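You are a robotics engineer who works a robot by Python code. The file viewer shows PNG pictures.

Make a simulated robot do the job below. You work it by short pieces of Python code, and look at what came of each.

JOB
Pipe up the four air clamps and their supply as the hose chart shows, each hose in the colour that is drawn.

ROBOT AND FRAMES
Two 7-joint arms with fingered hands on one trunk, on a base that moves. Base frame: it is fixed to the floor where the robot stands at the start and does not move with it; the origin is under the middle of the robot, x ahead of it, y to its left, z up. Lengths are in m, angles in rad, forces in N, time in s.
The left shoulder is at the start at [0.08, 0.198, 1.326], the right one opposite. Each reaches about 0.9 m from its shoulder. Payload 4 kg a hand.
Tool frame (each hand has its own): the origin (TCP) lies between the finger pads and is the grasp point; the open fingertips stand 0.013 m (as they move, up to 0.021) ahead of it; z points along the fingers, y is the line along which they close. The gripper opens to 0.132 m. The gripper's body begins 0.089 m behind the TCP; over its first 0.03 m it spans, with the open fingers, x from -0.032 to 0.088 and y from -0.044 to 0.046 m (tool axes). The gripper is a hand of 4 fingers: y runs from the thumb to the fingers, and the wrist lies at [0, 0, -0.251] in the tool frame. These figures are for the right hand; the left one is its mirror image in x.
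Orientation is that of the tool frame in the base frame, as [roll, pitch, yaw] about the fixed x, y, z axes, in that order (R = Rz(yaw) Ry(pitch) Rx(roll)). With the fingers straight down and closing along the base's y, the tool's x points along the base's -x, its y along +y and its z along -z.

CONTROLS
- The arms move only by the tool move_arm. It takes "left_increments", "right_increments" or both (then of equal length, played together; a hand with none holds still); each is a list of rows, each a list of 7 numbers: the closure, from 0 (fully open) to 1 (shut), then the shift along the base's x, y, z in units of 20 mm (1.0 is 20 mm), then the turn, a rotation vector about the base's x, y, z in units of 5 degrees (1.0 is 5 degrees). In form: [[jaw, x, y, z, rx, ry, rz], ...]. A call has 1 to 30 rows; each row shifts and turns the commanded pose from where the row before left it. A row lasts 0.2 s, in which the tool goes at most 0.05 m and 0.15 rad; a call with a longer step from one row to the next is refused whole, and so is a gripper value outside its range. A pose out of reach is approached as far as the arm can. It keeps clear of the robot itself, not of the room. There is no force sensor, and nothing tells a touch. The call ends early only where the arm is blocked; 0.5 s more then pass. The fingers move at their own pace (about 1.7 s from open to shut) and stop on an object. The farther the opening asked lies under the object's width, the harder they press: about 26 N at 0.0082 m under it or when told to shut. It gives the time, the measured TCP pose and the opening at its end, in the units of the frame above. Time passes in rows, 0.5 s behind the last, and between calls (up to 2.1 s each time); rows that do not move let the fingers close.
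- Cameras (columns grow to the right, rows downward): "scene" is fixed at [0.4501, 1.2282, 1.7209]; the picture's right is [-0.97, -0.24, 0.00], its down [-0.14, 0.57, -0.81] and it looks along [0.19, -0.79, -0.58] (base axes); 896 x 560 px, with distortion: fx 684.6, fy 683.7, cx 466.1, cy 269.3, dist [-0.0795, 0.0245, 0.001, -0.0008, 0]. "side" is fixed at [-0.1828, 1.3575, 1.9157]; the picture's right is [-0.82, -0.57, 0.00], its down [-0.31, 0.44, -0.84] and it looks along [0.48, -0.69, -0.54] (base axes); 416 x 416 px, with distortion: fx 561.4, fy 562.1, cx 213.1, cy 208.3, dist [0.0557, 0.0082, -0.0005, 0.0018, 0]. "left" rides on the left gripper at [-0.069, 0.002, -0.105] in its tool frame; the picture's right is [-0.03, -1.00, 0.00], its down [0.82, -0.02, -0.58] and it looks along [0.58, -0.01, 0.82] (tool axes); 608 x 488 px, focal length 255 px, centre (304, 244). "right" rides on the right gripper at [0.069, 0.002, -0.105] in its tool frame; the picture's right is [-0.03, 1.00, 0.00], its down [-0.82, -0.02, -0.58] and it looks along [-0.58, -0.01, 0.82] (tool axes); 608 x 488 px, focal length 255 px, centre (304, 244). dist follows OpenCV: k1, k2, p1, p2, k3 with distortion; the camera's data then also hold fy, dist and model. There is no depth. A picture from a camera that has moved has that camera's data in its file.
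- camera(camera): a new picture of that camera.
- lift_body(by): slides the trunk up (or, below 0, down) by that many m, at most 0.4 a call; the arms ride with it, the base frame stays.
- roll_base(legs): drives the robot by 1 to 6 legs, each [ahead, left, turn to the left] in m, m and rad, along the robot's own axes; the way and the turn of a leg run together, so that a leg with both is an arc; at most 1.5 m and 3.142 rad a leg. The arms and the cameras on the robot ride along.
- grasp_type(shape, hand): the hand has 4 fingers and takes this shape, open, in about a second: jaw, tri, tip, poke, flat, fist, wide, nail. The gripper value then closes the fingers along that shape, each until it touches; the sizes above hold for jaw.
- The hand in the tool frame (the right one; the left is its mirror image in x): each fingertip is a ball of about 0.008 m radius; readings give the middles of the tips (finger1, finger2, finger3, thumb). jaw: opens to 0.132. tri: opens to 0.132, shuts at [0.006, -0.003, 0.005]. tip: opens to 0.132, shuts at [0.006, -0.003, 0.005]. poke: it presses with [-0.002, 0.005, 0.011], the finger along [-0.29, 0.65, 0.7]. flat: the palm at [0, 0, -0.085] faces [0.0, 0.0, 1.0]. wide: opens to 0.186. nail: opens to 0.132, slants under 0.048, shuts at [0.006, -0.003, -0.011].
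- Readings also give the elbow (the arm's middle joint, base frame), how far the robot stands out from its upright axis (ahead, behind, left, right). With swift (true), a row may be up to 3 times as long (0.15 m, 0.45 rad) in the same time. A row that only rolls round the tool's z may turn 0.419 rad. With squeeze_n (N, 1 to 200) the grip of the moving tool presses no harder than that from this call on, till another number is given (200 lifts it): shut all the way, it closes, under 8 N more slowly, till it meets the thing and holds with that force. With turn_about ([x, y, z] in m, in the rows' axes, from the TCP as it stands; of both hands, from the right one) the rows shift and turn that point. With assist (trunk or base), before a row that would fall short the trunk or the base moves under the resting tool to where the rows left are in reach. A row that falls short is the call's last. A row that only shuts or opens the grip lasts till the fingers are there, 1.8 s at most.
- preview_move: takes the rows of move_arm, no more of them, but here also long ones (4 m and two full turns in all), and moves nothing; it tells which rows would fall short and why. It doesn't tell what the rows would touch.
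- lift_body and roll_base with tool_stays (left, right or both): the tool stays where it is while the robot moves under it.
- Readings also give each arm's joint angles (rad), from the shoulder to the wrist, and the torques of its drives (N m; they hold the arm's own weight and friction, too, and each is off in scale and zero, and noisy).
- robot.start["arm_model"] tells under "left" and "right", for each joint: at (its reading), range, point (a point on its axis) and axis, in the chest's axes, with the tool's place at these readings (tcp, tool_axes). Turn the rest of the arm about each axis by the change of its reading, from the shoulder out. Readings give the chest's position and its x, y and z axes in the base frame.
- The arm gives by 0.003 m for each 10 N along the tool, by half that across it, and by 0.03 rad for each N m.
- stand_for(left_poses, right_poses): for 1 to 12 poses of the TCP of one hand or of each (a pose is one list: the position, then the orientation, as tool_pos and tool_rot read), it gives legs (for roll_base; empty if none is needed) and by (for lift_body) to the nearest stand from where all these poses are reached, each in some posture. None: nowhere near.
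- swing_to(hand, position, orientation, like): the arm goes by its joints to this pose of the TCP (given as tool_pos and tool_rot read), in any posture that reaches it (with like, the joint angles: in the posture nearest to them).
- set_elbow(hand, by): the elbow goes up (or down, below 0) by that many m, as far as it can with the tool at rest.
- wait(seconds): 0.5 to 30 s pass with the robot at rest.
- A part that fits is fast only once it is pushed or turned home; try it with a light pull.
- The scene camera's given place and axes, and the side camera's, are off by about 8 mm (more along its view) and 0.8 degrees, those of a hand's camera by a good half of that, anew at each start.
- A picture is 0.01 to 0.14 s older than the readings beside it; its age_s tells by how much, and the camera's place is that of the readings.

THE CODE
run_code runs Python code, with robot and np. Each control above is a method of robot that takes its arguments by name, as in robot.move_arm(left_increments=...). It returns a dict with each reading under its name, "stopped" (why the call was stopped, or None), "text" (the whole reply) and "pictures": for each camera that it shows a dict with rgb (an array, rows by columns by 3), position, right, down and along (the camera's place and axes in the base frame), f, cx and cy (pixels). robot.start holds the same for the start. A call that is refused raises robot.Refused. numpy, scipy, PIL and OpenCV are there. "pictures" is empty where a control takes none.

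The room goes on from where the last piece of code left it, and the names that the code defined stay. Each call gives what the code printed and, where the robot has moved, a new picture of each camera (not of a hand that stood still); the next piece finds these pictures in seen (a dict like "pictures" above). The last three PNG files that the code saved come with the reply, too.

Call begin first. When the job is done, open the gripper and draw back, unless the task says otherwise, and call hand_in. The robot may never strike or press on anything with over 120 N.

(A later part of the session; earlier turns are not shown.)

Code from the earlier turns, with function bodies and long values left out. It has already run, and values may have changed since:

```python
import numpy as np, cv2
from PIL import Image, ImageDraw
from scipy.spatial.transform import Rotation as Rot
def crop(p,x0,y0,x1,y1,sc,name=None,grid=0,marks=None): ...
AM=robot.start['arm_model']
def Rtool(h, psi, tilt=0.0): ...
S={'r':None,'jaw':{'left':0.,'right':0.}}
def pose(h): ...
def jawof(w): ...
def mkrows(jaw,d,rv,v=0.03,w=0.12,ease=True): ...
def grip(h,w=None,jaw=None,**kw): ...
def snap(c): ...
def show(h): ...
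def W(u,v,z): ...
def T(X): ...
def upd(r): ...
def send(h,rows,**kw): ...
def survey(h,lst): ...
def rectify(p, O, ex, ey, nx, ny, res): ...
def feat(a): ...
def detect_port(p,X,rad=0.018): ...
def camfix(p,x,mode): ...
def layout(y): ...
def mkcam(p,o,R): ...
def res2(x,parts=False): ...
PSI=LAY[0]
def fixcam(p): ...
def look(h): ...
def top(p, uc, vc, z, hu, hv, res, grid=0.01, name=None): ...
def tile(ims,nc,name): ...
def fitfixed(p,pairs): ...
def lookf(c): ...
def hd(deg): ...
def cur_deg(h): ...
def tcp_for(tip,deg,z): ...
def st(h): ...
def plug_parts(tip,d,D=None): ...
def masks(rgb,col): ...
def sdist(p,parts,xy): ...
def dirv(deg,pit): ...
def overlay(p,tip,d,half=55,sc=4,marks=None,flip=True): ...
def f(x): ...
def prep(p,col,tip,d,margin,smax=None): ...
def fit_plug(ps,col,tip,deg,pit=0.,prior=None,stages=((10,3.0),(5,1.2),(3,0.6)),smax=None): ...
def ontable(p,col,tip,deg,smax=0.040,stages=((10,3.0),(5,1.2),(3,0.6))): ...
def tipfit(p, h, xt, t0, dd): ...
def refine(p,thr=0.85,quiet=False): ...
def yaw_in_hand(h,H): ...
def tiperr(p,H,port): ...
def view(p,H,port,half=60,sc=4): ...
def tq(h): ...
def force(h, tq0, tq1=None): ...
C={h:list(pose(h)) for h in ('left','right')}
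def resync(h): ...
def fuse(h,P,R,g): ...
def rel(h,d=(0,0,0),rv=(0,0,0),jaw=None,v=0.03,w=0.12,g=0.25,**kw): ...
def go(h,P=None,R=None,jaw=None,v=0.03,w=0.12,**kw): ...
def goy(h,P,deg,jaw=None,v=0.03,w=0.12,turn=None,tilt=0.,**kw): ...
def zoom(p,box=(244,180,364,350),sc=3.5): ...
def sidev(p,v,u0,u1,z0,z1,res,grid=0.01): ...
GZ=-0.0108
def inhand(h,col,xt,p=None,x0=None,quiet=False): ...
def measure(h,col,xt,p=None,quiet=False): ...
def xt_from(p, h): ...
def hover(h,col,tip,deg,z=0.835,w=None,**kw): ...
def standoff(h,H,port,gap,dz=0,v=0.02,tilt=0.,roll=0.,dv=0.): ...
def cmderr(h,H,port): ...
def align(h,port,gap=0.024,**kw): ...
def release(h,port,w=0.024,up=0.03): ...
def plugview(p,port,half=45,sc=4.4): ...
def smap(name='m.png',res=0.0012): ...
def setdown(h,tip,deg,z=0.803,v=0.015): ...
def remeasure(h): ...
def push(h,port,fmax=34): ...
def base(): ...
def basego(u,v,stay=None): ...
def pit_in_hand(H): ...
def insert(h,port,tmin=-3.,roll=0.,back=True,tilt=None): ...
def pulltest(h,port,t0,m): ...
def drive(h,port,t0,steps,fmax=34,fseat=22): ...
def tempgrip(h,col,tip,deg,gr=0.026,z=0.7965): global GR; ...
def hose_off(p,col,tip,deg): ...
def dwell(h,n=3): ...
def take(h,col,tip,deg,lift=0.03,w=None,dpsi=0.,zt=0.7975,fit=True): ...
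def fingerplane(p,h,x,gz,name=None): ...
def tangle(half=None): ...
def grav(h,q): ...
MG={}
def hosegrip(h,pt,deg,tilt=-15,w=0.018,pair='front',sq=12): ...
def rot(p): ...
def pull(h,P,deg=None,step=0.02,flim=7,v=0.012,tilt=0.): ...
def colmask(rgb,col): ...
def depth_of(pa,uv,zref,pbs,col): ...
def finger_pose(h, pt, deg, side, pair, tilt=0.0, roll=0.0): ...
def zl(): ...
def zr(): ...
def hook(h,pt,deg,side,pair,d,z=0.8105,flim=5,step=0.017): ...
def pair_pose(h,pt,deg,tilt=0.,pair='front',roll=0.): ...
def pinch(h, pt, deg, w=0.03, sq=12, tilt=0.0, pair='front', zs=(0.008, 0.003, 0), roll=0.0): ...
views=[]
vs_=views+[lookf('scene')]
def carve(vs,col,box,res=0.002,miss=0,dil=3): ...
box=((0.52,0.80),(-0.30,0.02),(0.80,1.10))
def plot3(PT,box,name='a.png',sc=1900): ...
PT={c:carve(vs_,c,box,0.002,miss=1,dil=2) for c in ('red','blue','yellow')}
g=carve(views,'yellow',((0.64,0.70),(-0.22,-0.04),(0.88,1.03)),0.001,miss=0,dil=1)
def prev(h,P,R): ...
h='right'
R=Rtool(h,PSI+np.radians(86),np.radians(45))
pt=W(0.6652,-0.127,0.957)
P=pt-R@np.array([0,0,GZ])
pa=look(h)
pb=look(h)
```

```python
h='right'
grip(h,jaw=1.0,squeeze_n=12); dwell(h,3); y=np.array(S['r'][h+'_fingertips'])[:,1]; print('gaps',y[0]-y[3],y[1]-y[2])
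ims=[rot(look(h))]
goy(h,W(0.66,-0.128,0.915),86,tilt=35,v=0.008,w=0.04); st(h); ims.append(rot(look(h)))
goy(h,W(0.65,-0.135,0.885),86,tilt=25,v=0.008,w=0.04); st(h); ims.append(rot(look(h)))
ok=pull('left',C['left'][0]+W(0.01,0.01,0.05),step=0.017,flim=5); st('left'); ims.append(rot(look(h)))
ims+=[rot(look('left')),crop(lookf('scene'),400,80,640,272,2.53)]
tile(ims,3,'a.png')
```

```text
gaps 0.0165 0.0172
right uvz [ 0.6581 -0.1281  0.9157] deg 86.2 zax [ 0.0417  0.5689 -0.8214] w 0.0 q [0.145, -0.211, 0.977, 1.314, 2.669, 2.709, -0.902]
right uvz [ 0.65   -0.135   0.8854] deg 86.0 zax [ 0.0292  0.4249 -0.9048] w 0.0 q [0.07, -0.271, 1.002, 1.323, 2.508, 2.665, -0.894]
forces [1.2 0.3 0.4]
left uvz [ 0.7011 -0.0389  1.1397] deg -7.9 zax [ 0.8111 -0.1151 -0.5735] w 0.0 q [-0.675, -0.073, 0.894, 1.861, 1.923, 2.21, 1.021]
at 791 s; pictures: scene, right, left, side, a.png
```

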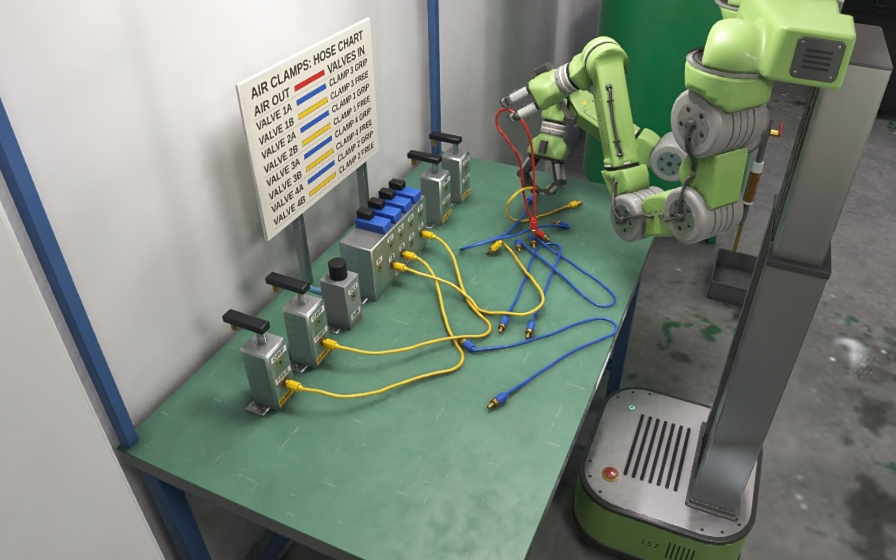

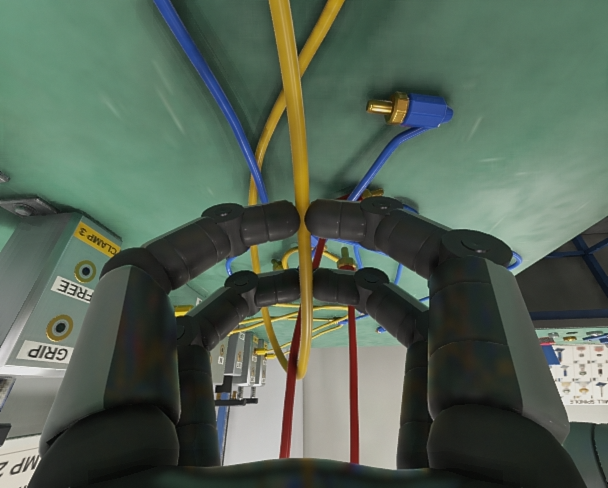

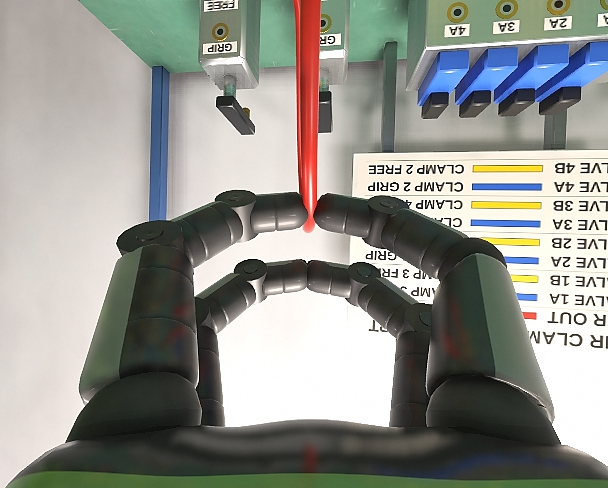

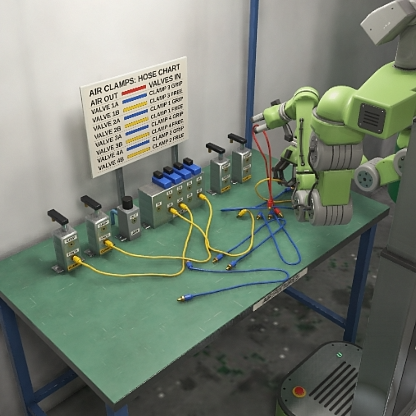

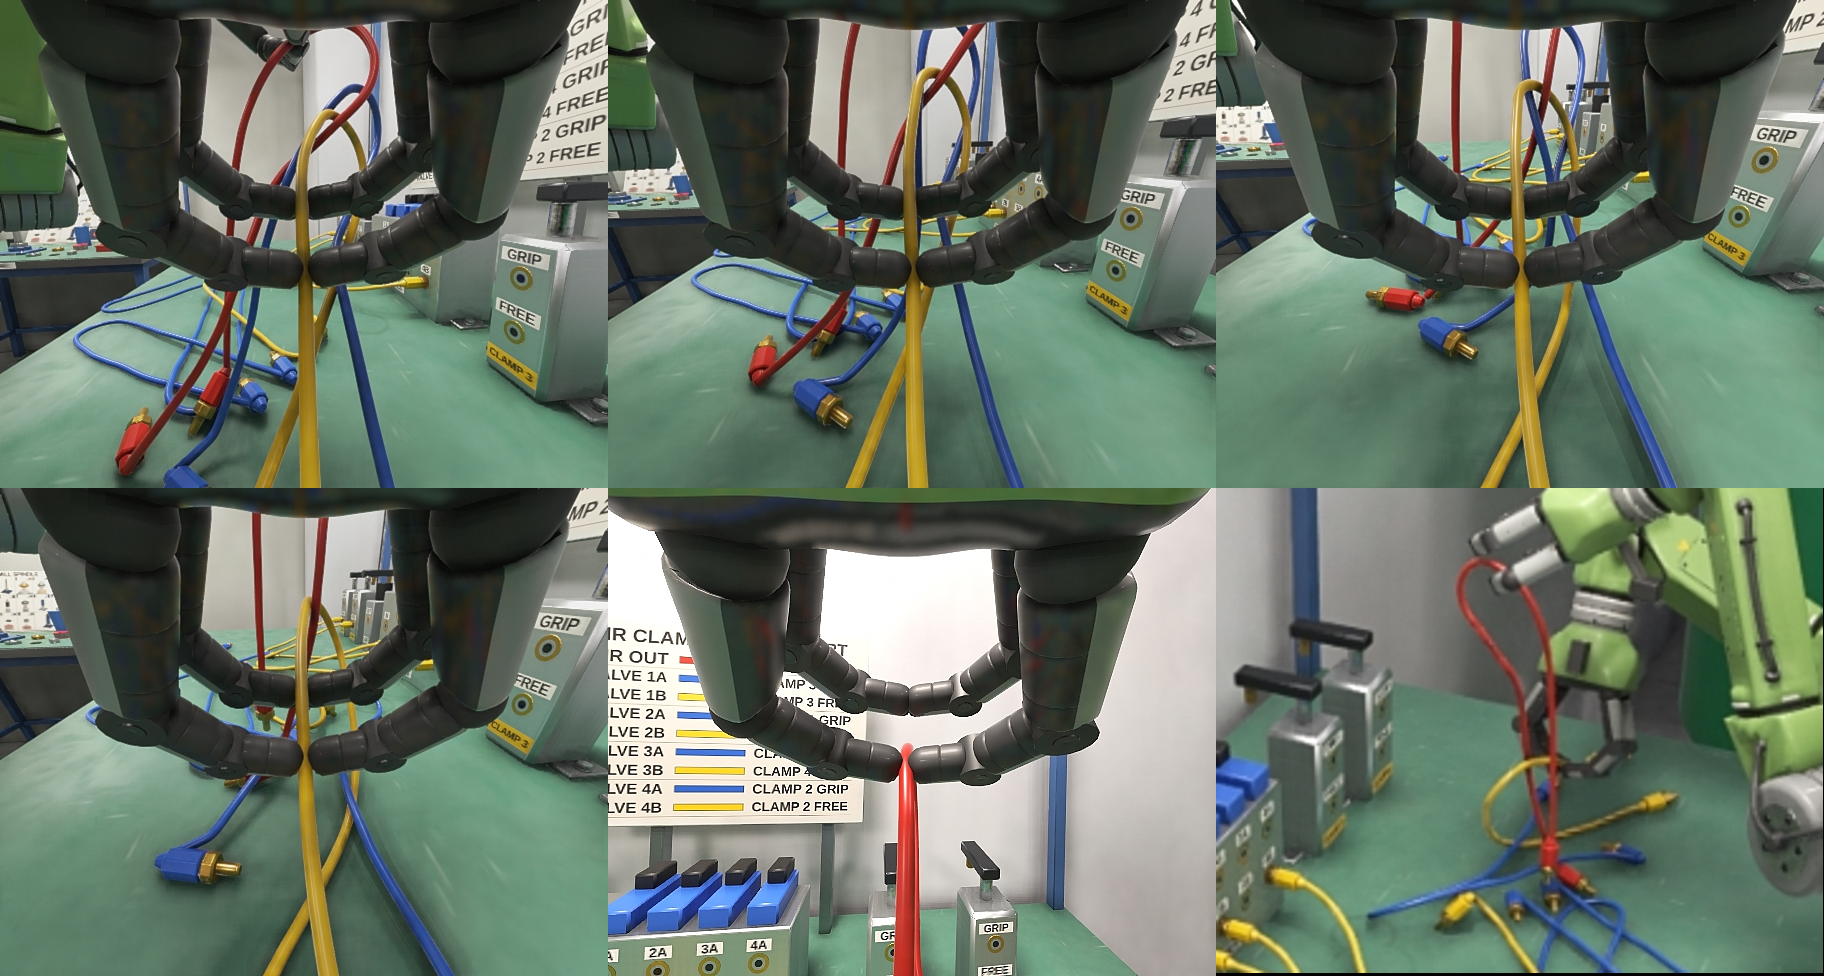

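```python
h='right'
goy(h,W(0.645,-0.135,0.86),86,tilt=15,v=0.008,w=0.04); st(h); ims=[rot(look(h))]
for k in range(2):
    ok=pull('left',C['left'][0]+W(-0.01,0.0,0.05),step=0.017,flim=5); st('left'); ims.append(rot(look(h)))
    ims.append(crop(lookf('scene'),400,80,640,272,2.53))
    if not ok: break
tile(ims,3,'a.png')
```

```text
right uvz [ 0.6452 -0.1357  0.8603] deg 86.0 zax [ 0.0156  0.2595 -0.9656] w 0.0 q [-0.038, -0.279, 0.955, 1.312, 2.416, 2.531, -0.787]
forces [0.6 2.4]
left uvz [ 0.69   -0.0403  1.1899] deg -8.0 zax [ 0.8125 -0.1169 -0.5711] w 0.0 q [-0.702, -0.044, 1.079, 1.756, 1.772, 2.388, 0.862]
forces [2.  1.4]
left uvz [ 0.6808 -0.0379  1.2415] deg -8.0 zax [ 0.8121 -0.1158 -0.5719] w 0.0 q [-0.721, -0.005, 1.281, 1.597, 1.628, 2.538, 0.714]
at 801 s; pictures: scene, right, left, side, a.png
```

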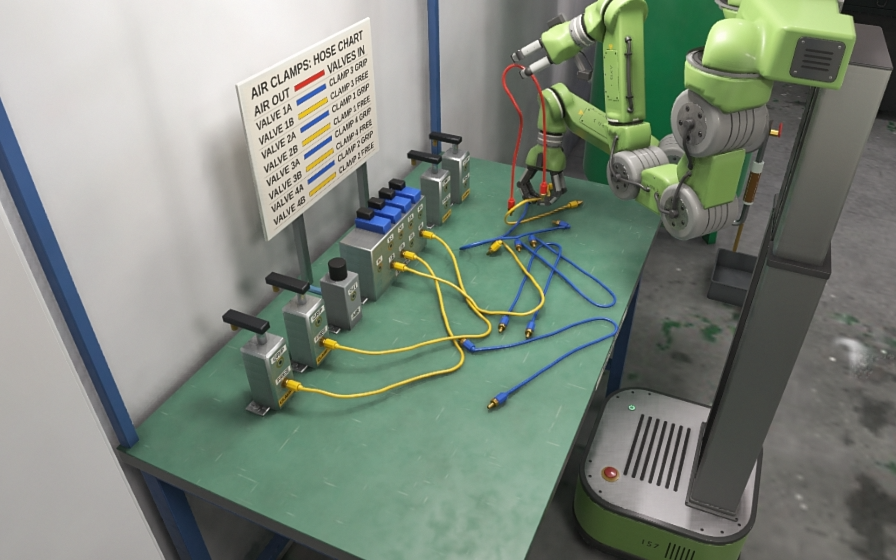

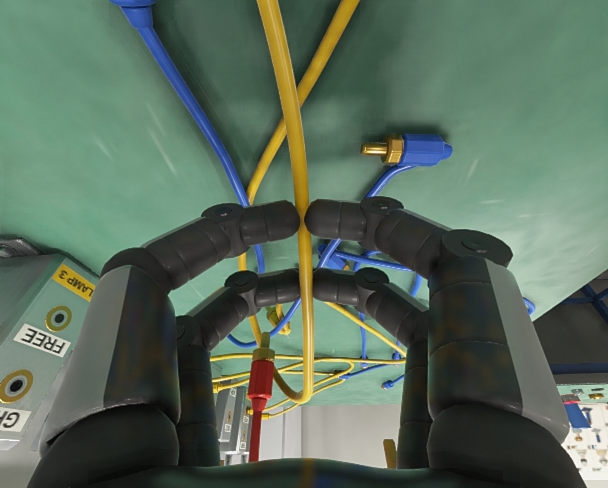

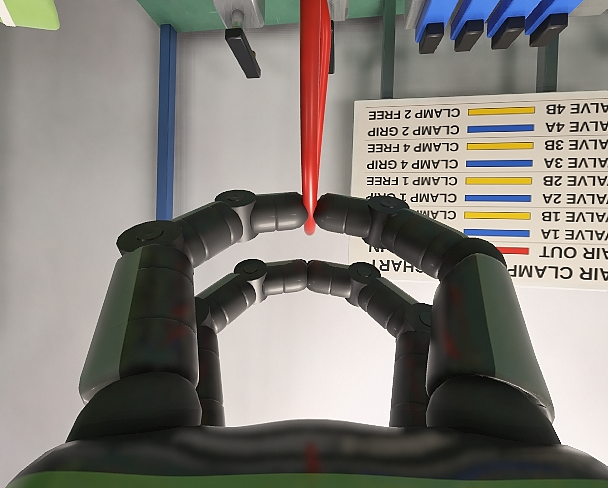

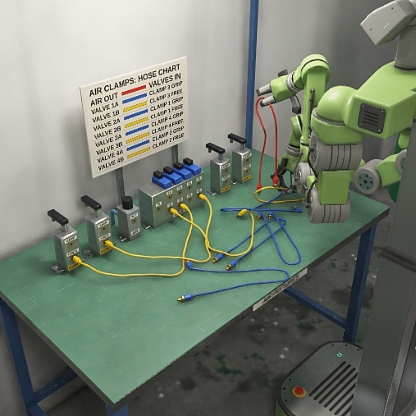

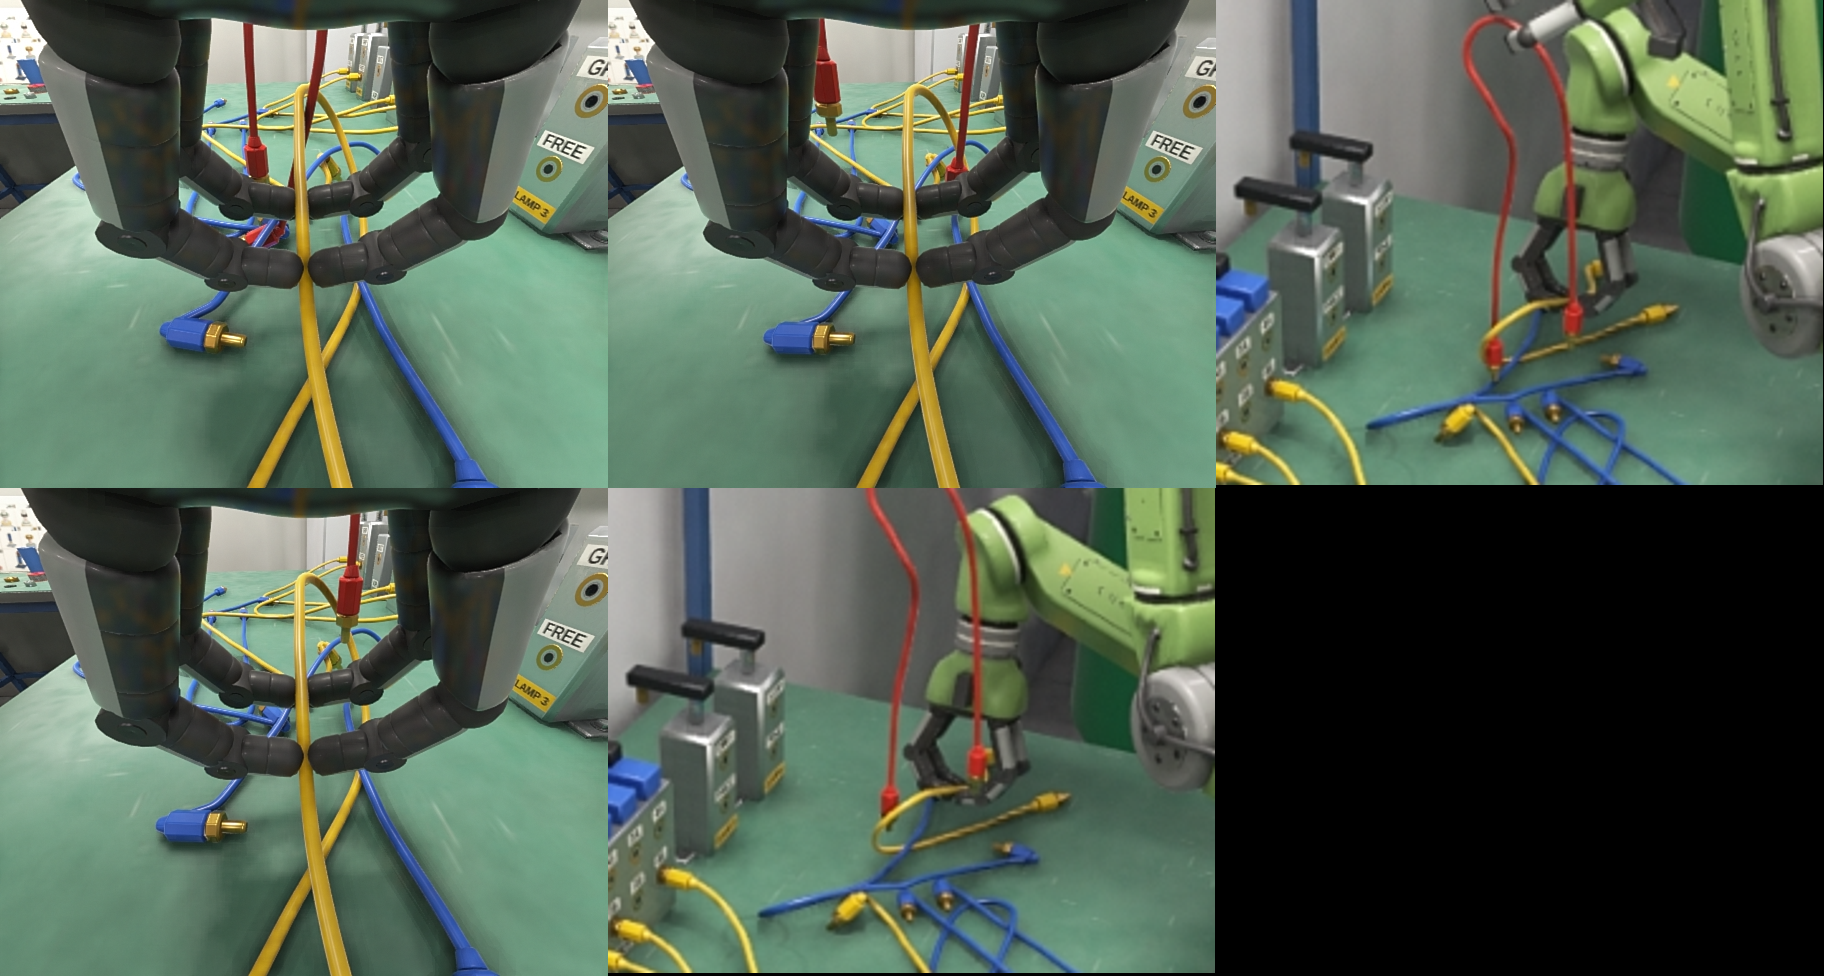

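```python
ok=pull('left',C['left'][0]+W(0.0,0.0,0.04),step=0.02,flim=5)
h='left'
goy(h,W(0.68,0.25,1.28),-8,tilt=55,v=0.018); st(h)
basego(0.15,0.11,stay='right'); st('right'); st(h)
goy(h,W(0.70,0.78,1.22),5,tilt=55,v=0.018); st(h)
upd(robot.wait(seconds=1.5))
a=crop(lookf('scene'),0,60,560,560,1.6); b=rot(look('right')); tile([a,b],2,'a.png')
```

```text
forces [2.3 0.8]
left uvz [0.6785 0.2501 1.2776] deg -7.9 zax [ 0.8127 -0.1161 -0.5711] w 0.0 q [0.428, -0.059, 1.478, 1.59, 2.36, 2.88, 0.176]
base [0.155 0.111 0.004] chest z 1.2838
right uvz [ 0.6454 -0.1322  0.8592] deg 86.3 zax [ 0.016   0.2546 -0.9669] w 0.0 q [0.274, -0.176, 1.011, 1.091, 2.375, 2.573, -1.14]
left uvz [0.6544 0.3806 1.2796] deg -7.8 zax [ 0.8113 -0.1173 -0.5727] w 0.0 q [0.431, -0.058, 1.477, 1.588, 2.363, 2.882, 0.176]
!! left hand out of reach, approached as far as the arm can row 17 (row 17: joint 5 at its end (1 is at the shoulder); short by 0.019 m and 0.017 rad)
left uvz [0.684  0.6477 1.2403] deg 0.5 zax [ 0.8168  0.0142 -0.5768] w 0.0 q [0.939, 0.763, 0.394, 1.667, 2.864, 2.604, 0.222]
at 819 s; pictures: scene, right, left, side, a.png
```

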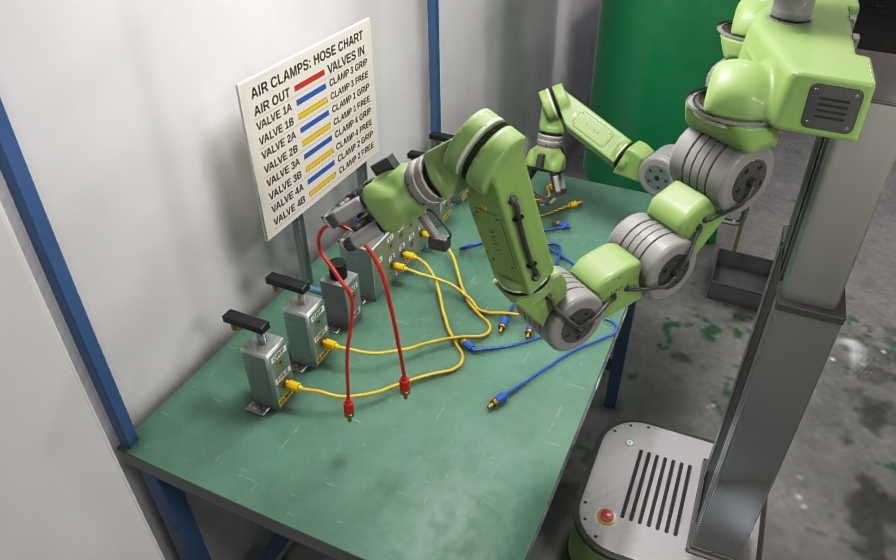

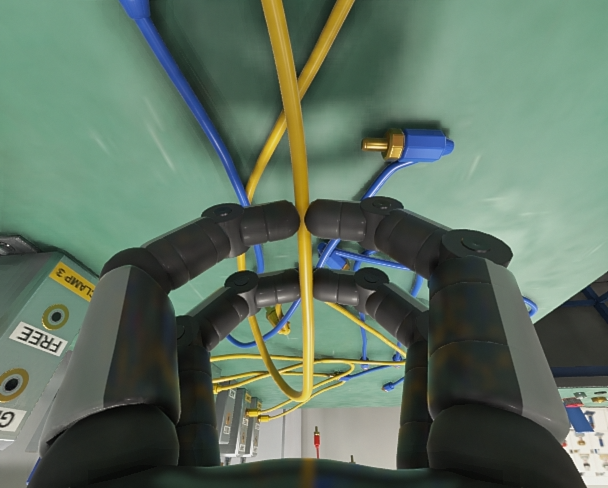

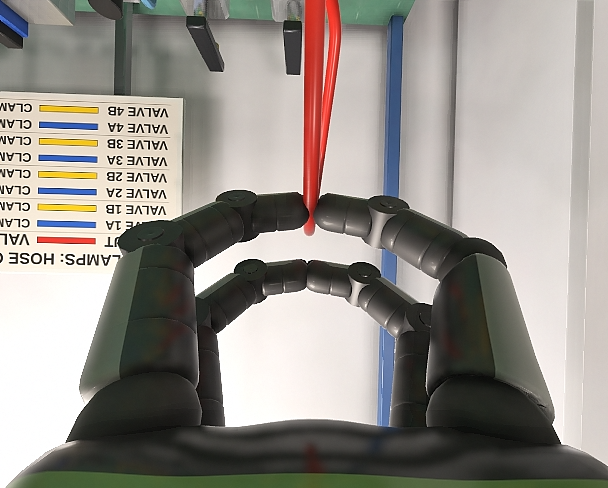

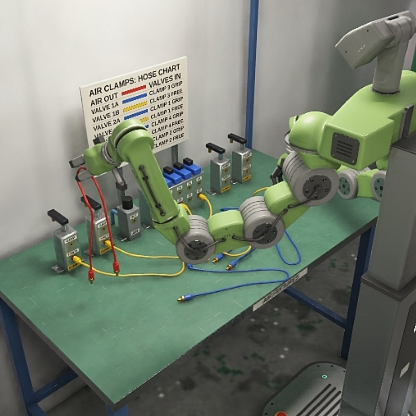

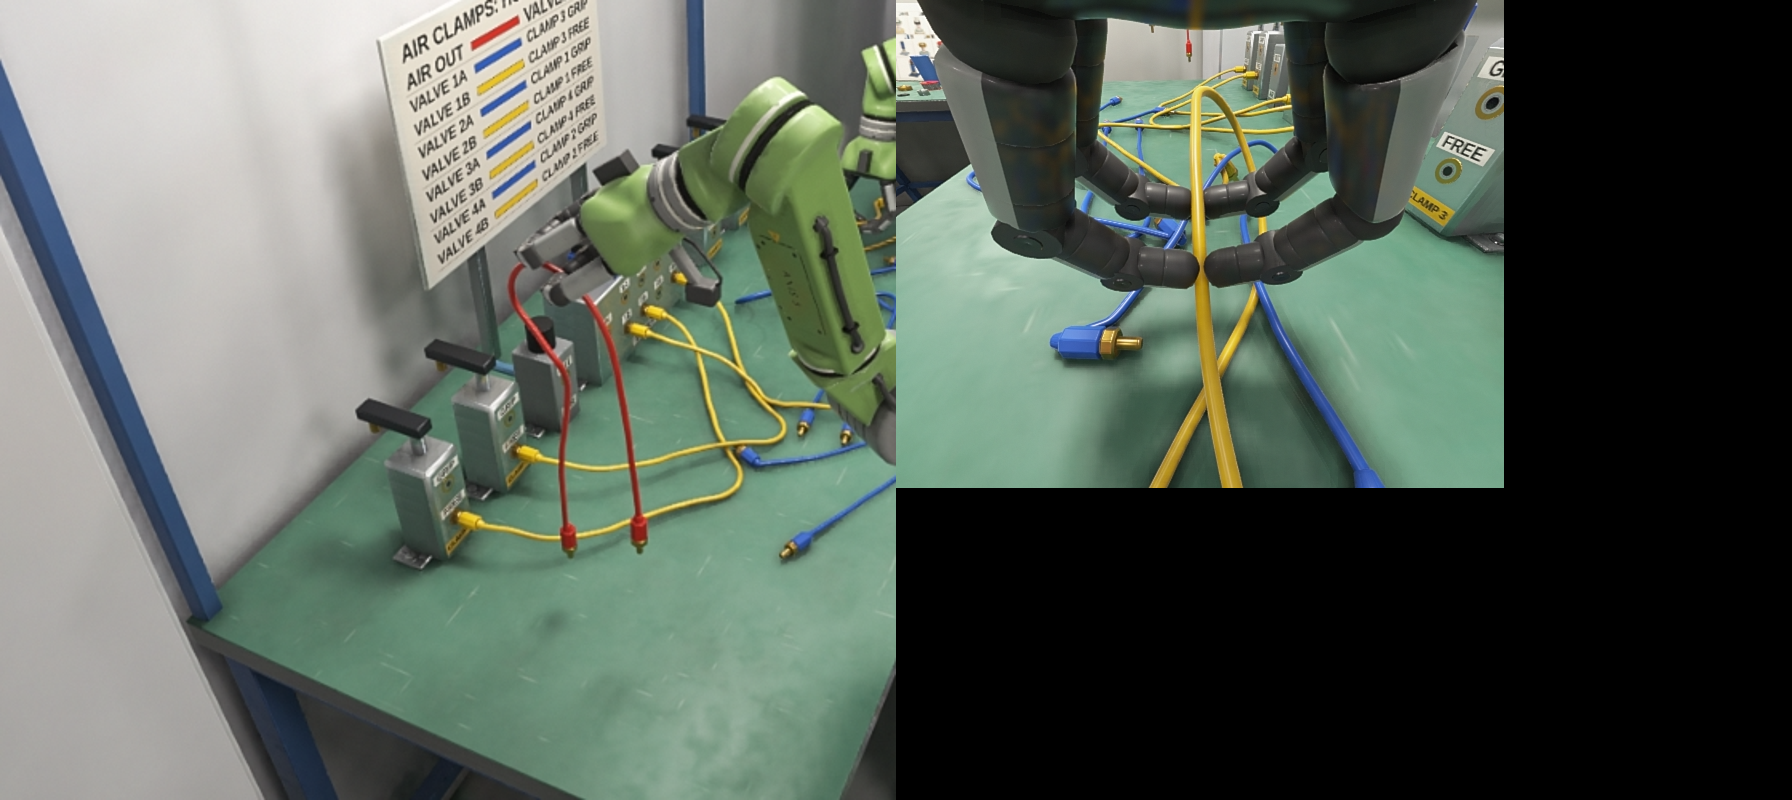

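```python
def pathrows(h,wps,v=0.015,w=0.08,jaw=None):
    p,r=C[h]; rows=[]
    for P,dg,tl in wps:
        P=W(*P); R=Rtool(h,PSI+np.radians(dg),np.radians(tl))
        rows+=mkrows(S['jaw'][h] if jaw is None else jaw,P-p,Rot.from_matrix(R@r.T).as_rotvec(),v,w,ease=False); p,r=P,R
    return rows,p,r
def prevpath(h,wps):
    rows,_,_=pathrows(h,wps,v=0.3,w=1.0)
    return robot.preview_move(**{h+'_increments':[[float(a) for a in x] for x in rows]})['text'].split('\n')[0]
def runpath(h,wps,v=0.015,w=0.08):
    rows,p,r=pathrows(h,wps,v,w); send(h,rows)
    if S['short']: resync(h)
    else: C[h]=[p,r]; fuse(h,*pose(h),0.5)
wps=[((0.72,0.72,1.23),40,55),((0.77,0.79,1.19),70,55),((0.735,0.78,1.15),75,52),((0.66,0.76,1.07),95,42),((0.57,0.74,0.97),120,30),((0.49,0.72,0.88),150,18),((0.455,0.71,0.83),160,15)]
print(prevpath('left',wps))
```

```text
every row is in reach
at 822 s; pictures: scene, side
```

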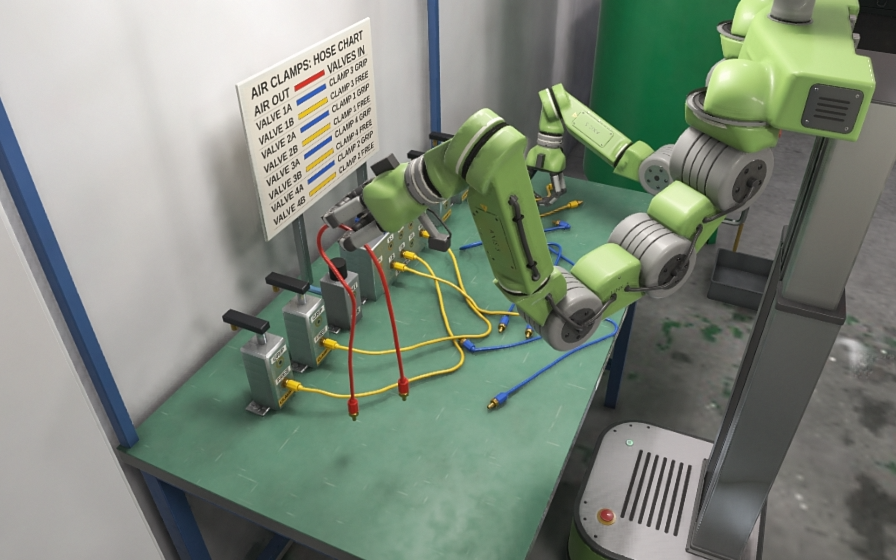

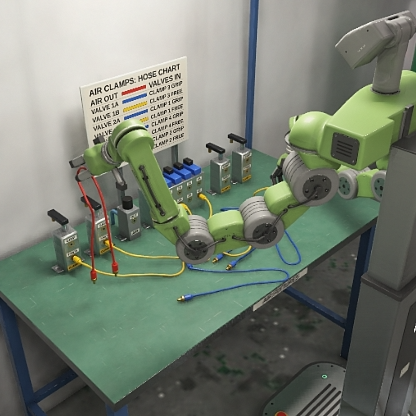

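```python
h='left'; ims=[]
runpath(h,wps[:2],v=0.012,w=0.06); upd(robot.wait(seconds=2)); st(h)
ims.append(crop(lookf('scene'),150,200,600,560,1.35))
if not S['short']:
    runpath(h,wps[2:4],v=0.012,w=0.06); st(h); ims.append(crop(lookf('scene'),150,200,600,560,1.35))
if not S['short']:
    runpath(h,wps[4:5],v=0.012,w=0.06); st(h); ims.append(crop(lookf('scene'),150,200,600,560,1.35))
print('elbow',T(np.array(S['r']['left_elbow'])))
tile(ims,3,'a.png')
```

```text
left uvz [0.7709 0.7911 1.1887] deg 70.0 zax [ 0.2819  0.7716 -0.5702] w 0.0 q [0.55, 1.018, 0.105, 1.267, 2.018, 1.869, 1.412]
left uvz [0.6591 0.7587 1.0703] deg 95.0 zax [-0.0612  0.6641 -0.7452] w 0.0 q [0.567, 0.775, 0.182, 1.37, 1.593, 2.363, 1.424]
left uvz [0.5699 0.7393 0.9685] deg 120.2 zax [-0.2483  0.4344 -0.8658] w 0.0 q [0.674, 0.592, 0.222, 1.37, 1.41, 2.705, 1.536]
elbow [0.4169 0.4579 1.0418]
at 839 s; pictures: scene, left, side, a.png
```

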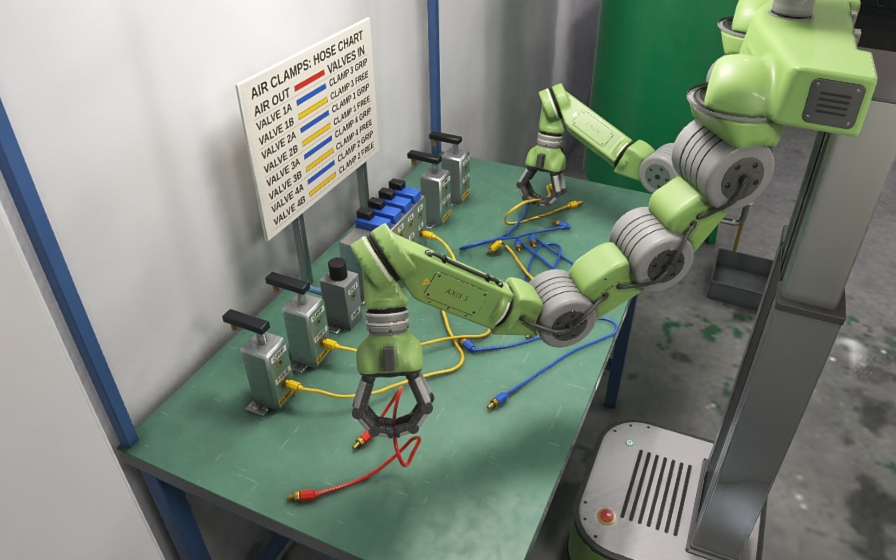

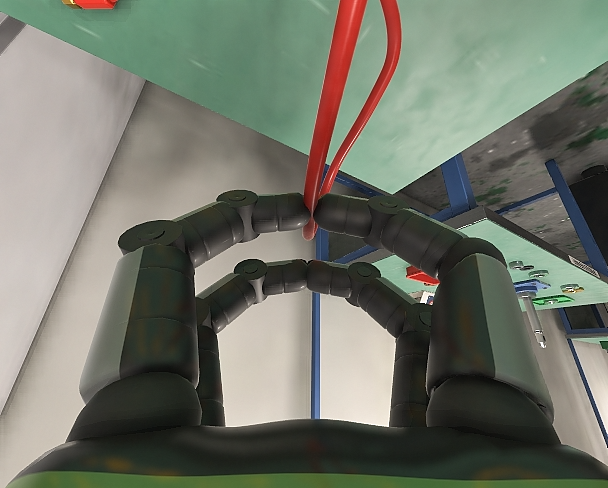

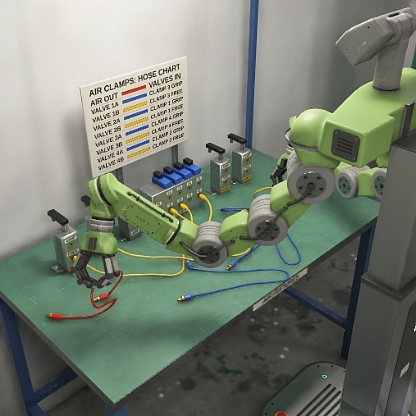

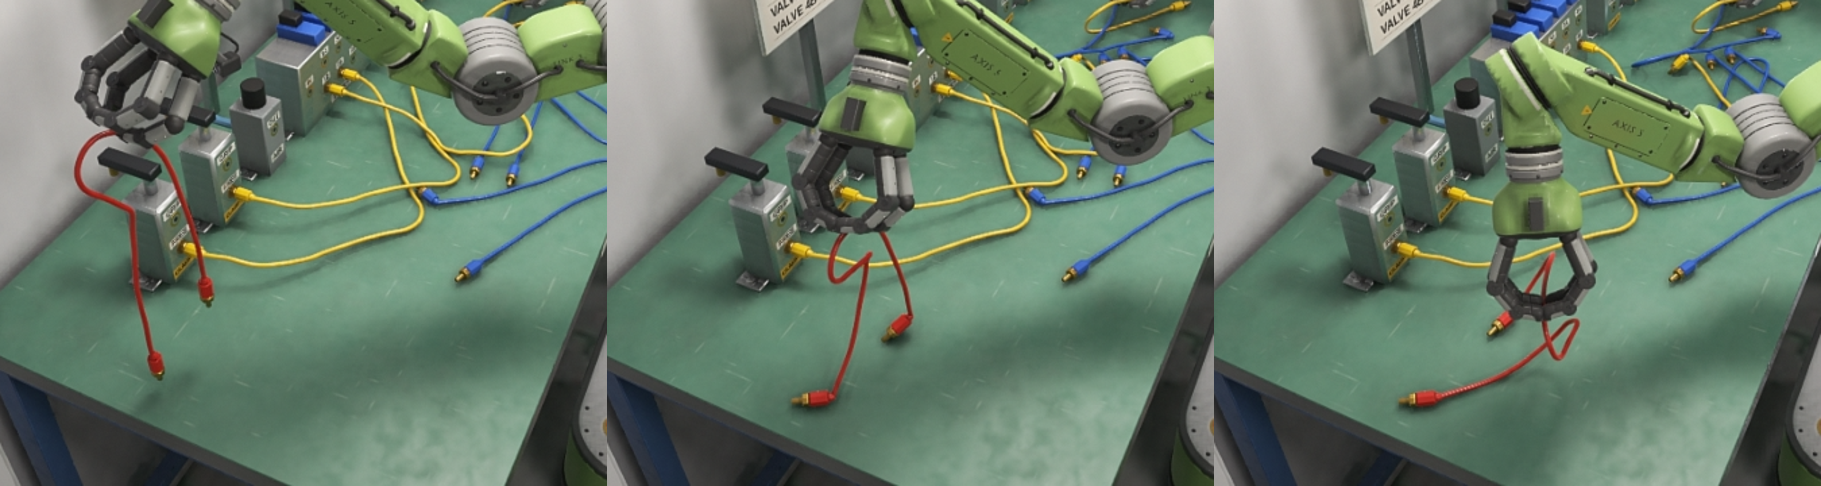

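```python
h='left'; ims=[]
runpath(h,[((0.49,0.71,0.89),150,15)],v=0.012,w=0.06); st(h); ims.append(crop(lookf('scene'),150,200,600,560,1.35))
if not S['short']:
    t0=tq(h)-grav(h,S['r'][h+'_joint angles'])@MG[h]
    runpath(h,[((0.455,0.69,0.84),165,5)],v=0.012,w=0.06); st(h); ims.append(crop(lookf('scene'),150,200,600,560,1.35))
    print(force(h,t0,tq(h)-grav(h,S['r'][h+'_joint angles'])@MG[h]).round(1))
print('elbow',T(np.array(S['r']['left_elbow'])))
tile(ims,2,'a.png')
```

```text
left uvz [0.4908 0.7099 0.8908] deg 150.0 zax [-0.2273  0.1262 -0.9656] w 0.0 q [0.86, 0.269, 0.579, 1.189, 1.534, 2.88, 1.873]
left uvz [0.4538 0.6901 0.8413] deg 164.9 zax [-0.0844  0.0244 -0.9961] w 0.0 q [0.991, 0.18, 0.41, 1.405, 1.89, 2.71, 2.253]
[ 1.3  0.6 -0.8]
elbow [0.3181 0.4389 0.999 ]
at 843 s; pictures: scene, left, side, a.png
```

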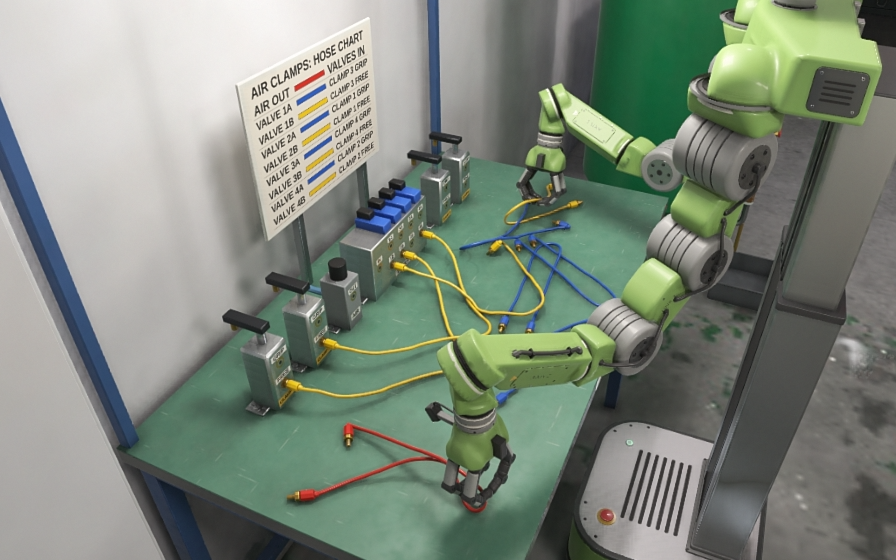

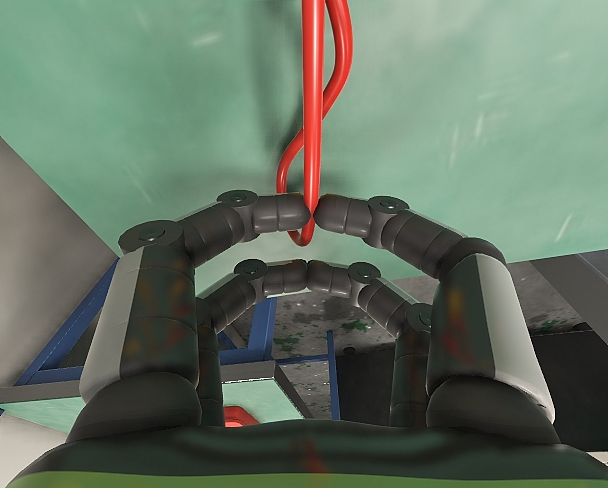

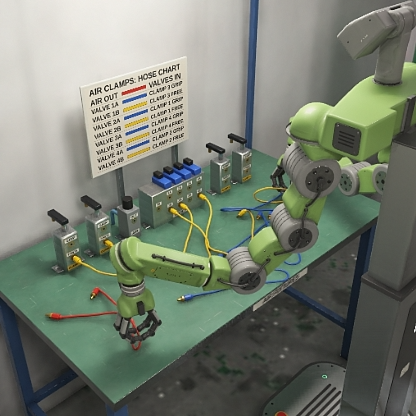

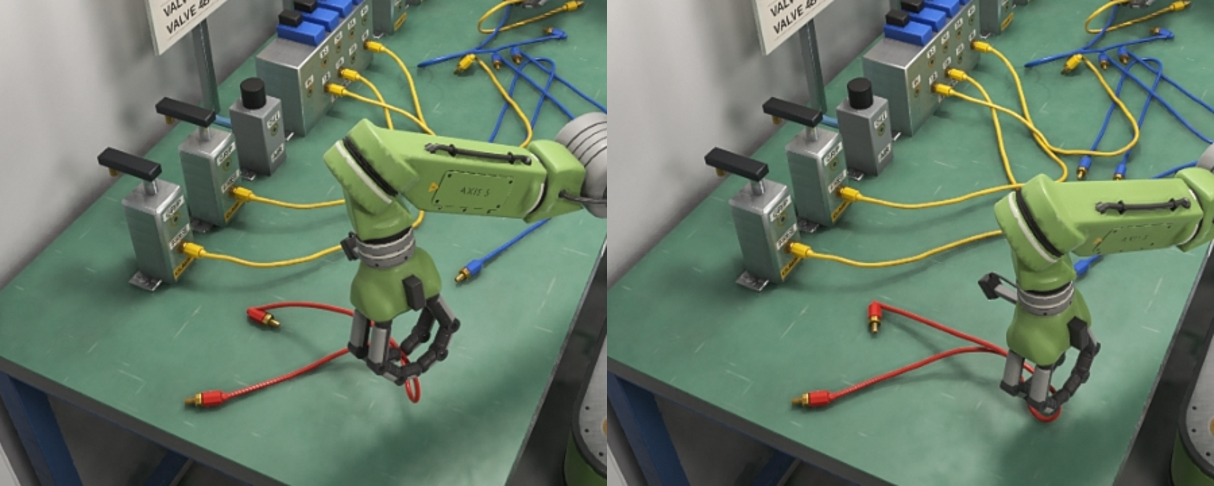

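```python
h='left'
goy(h,W(0.455,0.665,0.815),165,tilt=0,v=0.008); grip(h,0.03); rel(h,(0,0,0.07),v=0.015)
goy(h,W(0.62,0.50,0.95),60); goy(h,W(0.68,0.25,0.96),0); st(h)
basego(0.17,0.0,stay='right')
goy(h,W(0.68,0.05,0.92),-35,jaw=0.); st(h)
pa=look(h); top(pa,0.68,-0.03,0.805,0.17,0.24,0.0005,0.02,'a.png'); smap()
```

```text
left uvz [0.6803 0.2528 0.9603] deg 0.1 zax [-0.      0.0004 -1.    ] w 0.0301 q [-0.129, -0.103, 1.353, 0.735, 2.063, 2.616, 0.62]
base [ 0.171 -0.002  0.009] chest z 1.3111
left uvz [0.6815 0.0515 0.9205] deg -34.9 zax [ 0.0046  0.0048 -1.    ] w 0.132 q [-0.337, -0.086, 1.258, 0.733, 2.192, 2.447, 0.346]
at 859 s; pictures: scene, left, side, a.png, m.png
```

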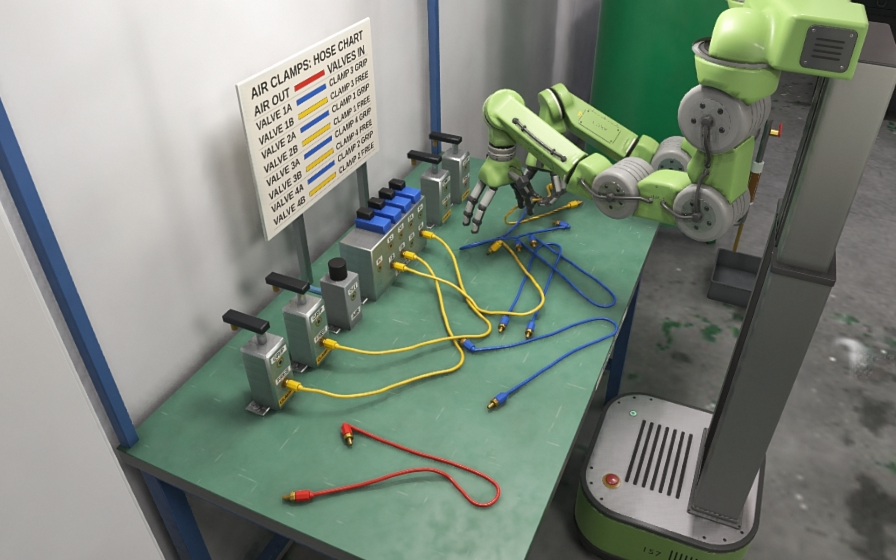

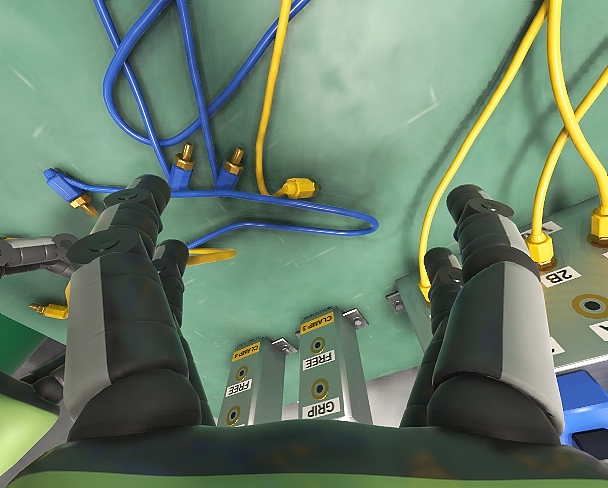

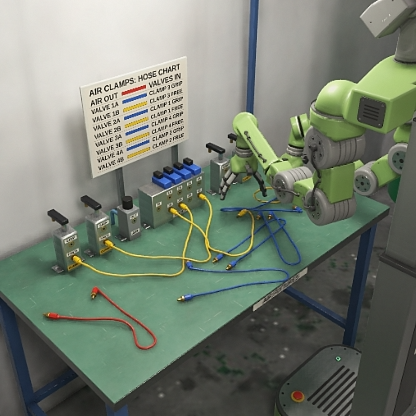

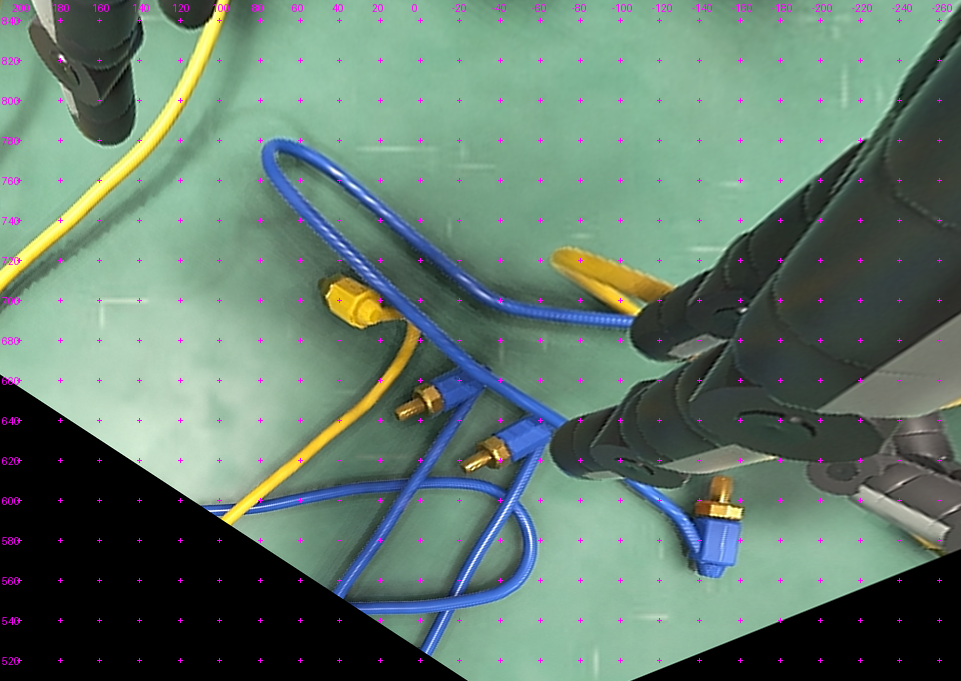

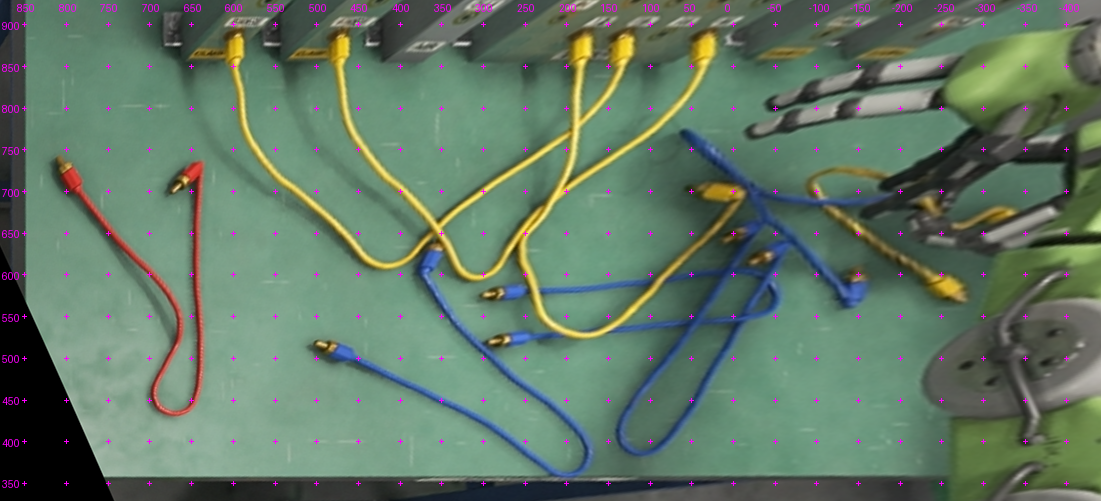

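```python
h='left'
goy(h,W(0.70,0.10,0.92),-10); pb=look(h)
goy(h,W(0.69,0.03,0.92),30); pc=look(h); st(h)
for uv in [(0.756,0.066),(0.74,0.051),(0.72,0.030),(0.70,0.01),(0.778,0.07),(0.76,0.04)]:
    depth_of(pa,uv,0.805,[pb,pc],'blue')
tile([rot(pb),rot(pc)],2,'b.png')
top(pa,0.585,-0.01,0.805,0.06,0.08,0.0002,0.01,'a.png')
```

```text
left uvz [0.6896 0.0291 0.9212] deg 30.2 zax [-0.0022  0.0017 -1.    ] w 0.132 q [-0.374, 0.07, 1.011, 0.915, 2.035, 2.649, 1.356]
(0.756, 0.066) blue [([0.7347, 0.0698, 0.84], 11)]
(0.74, 0.051) blue [([0.7191, 0.0578, 0.844], 13)]
(0.72, 0.03) blue [([0.7026, 0.0405, 0.844], 11)]
(0.7, 0.01) blue [([0.6888, 0.0214, 0.8365], 6), ([0.686, 0.0242, 0.8445], 6)]
(0.778, 0.07) blue [([0.7794, 0.0698, 0.803], 1), ([0.7762, 0.0702, 0.8075], 4), ([0.7663, 0.0715, 0.8215], 22)]
(0.76, 0.04) blue [([0.76, 0.04, 0.805], 7), ([0.7158, 0.0559, 0.8755], 8)]
at 863 s; pictures: scene, left, side, b.png, a.png
```

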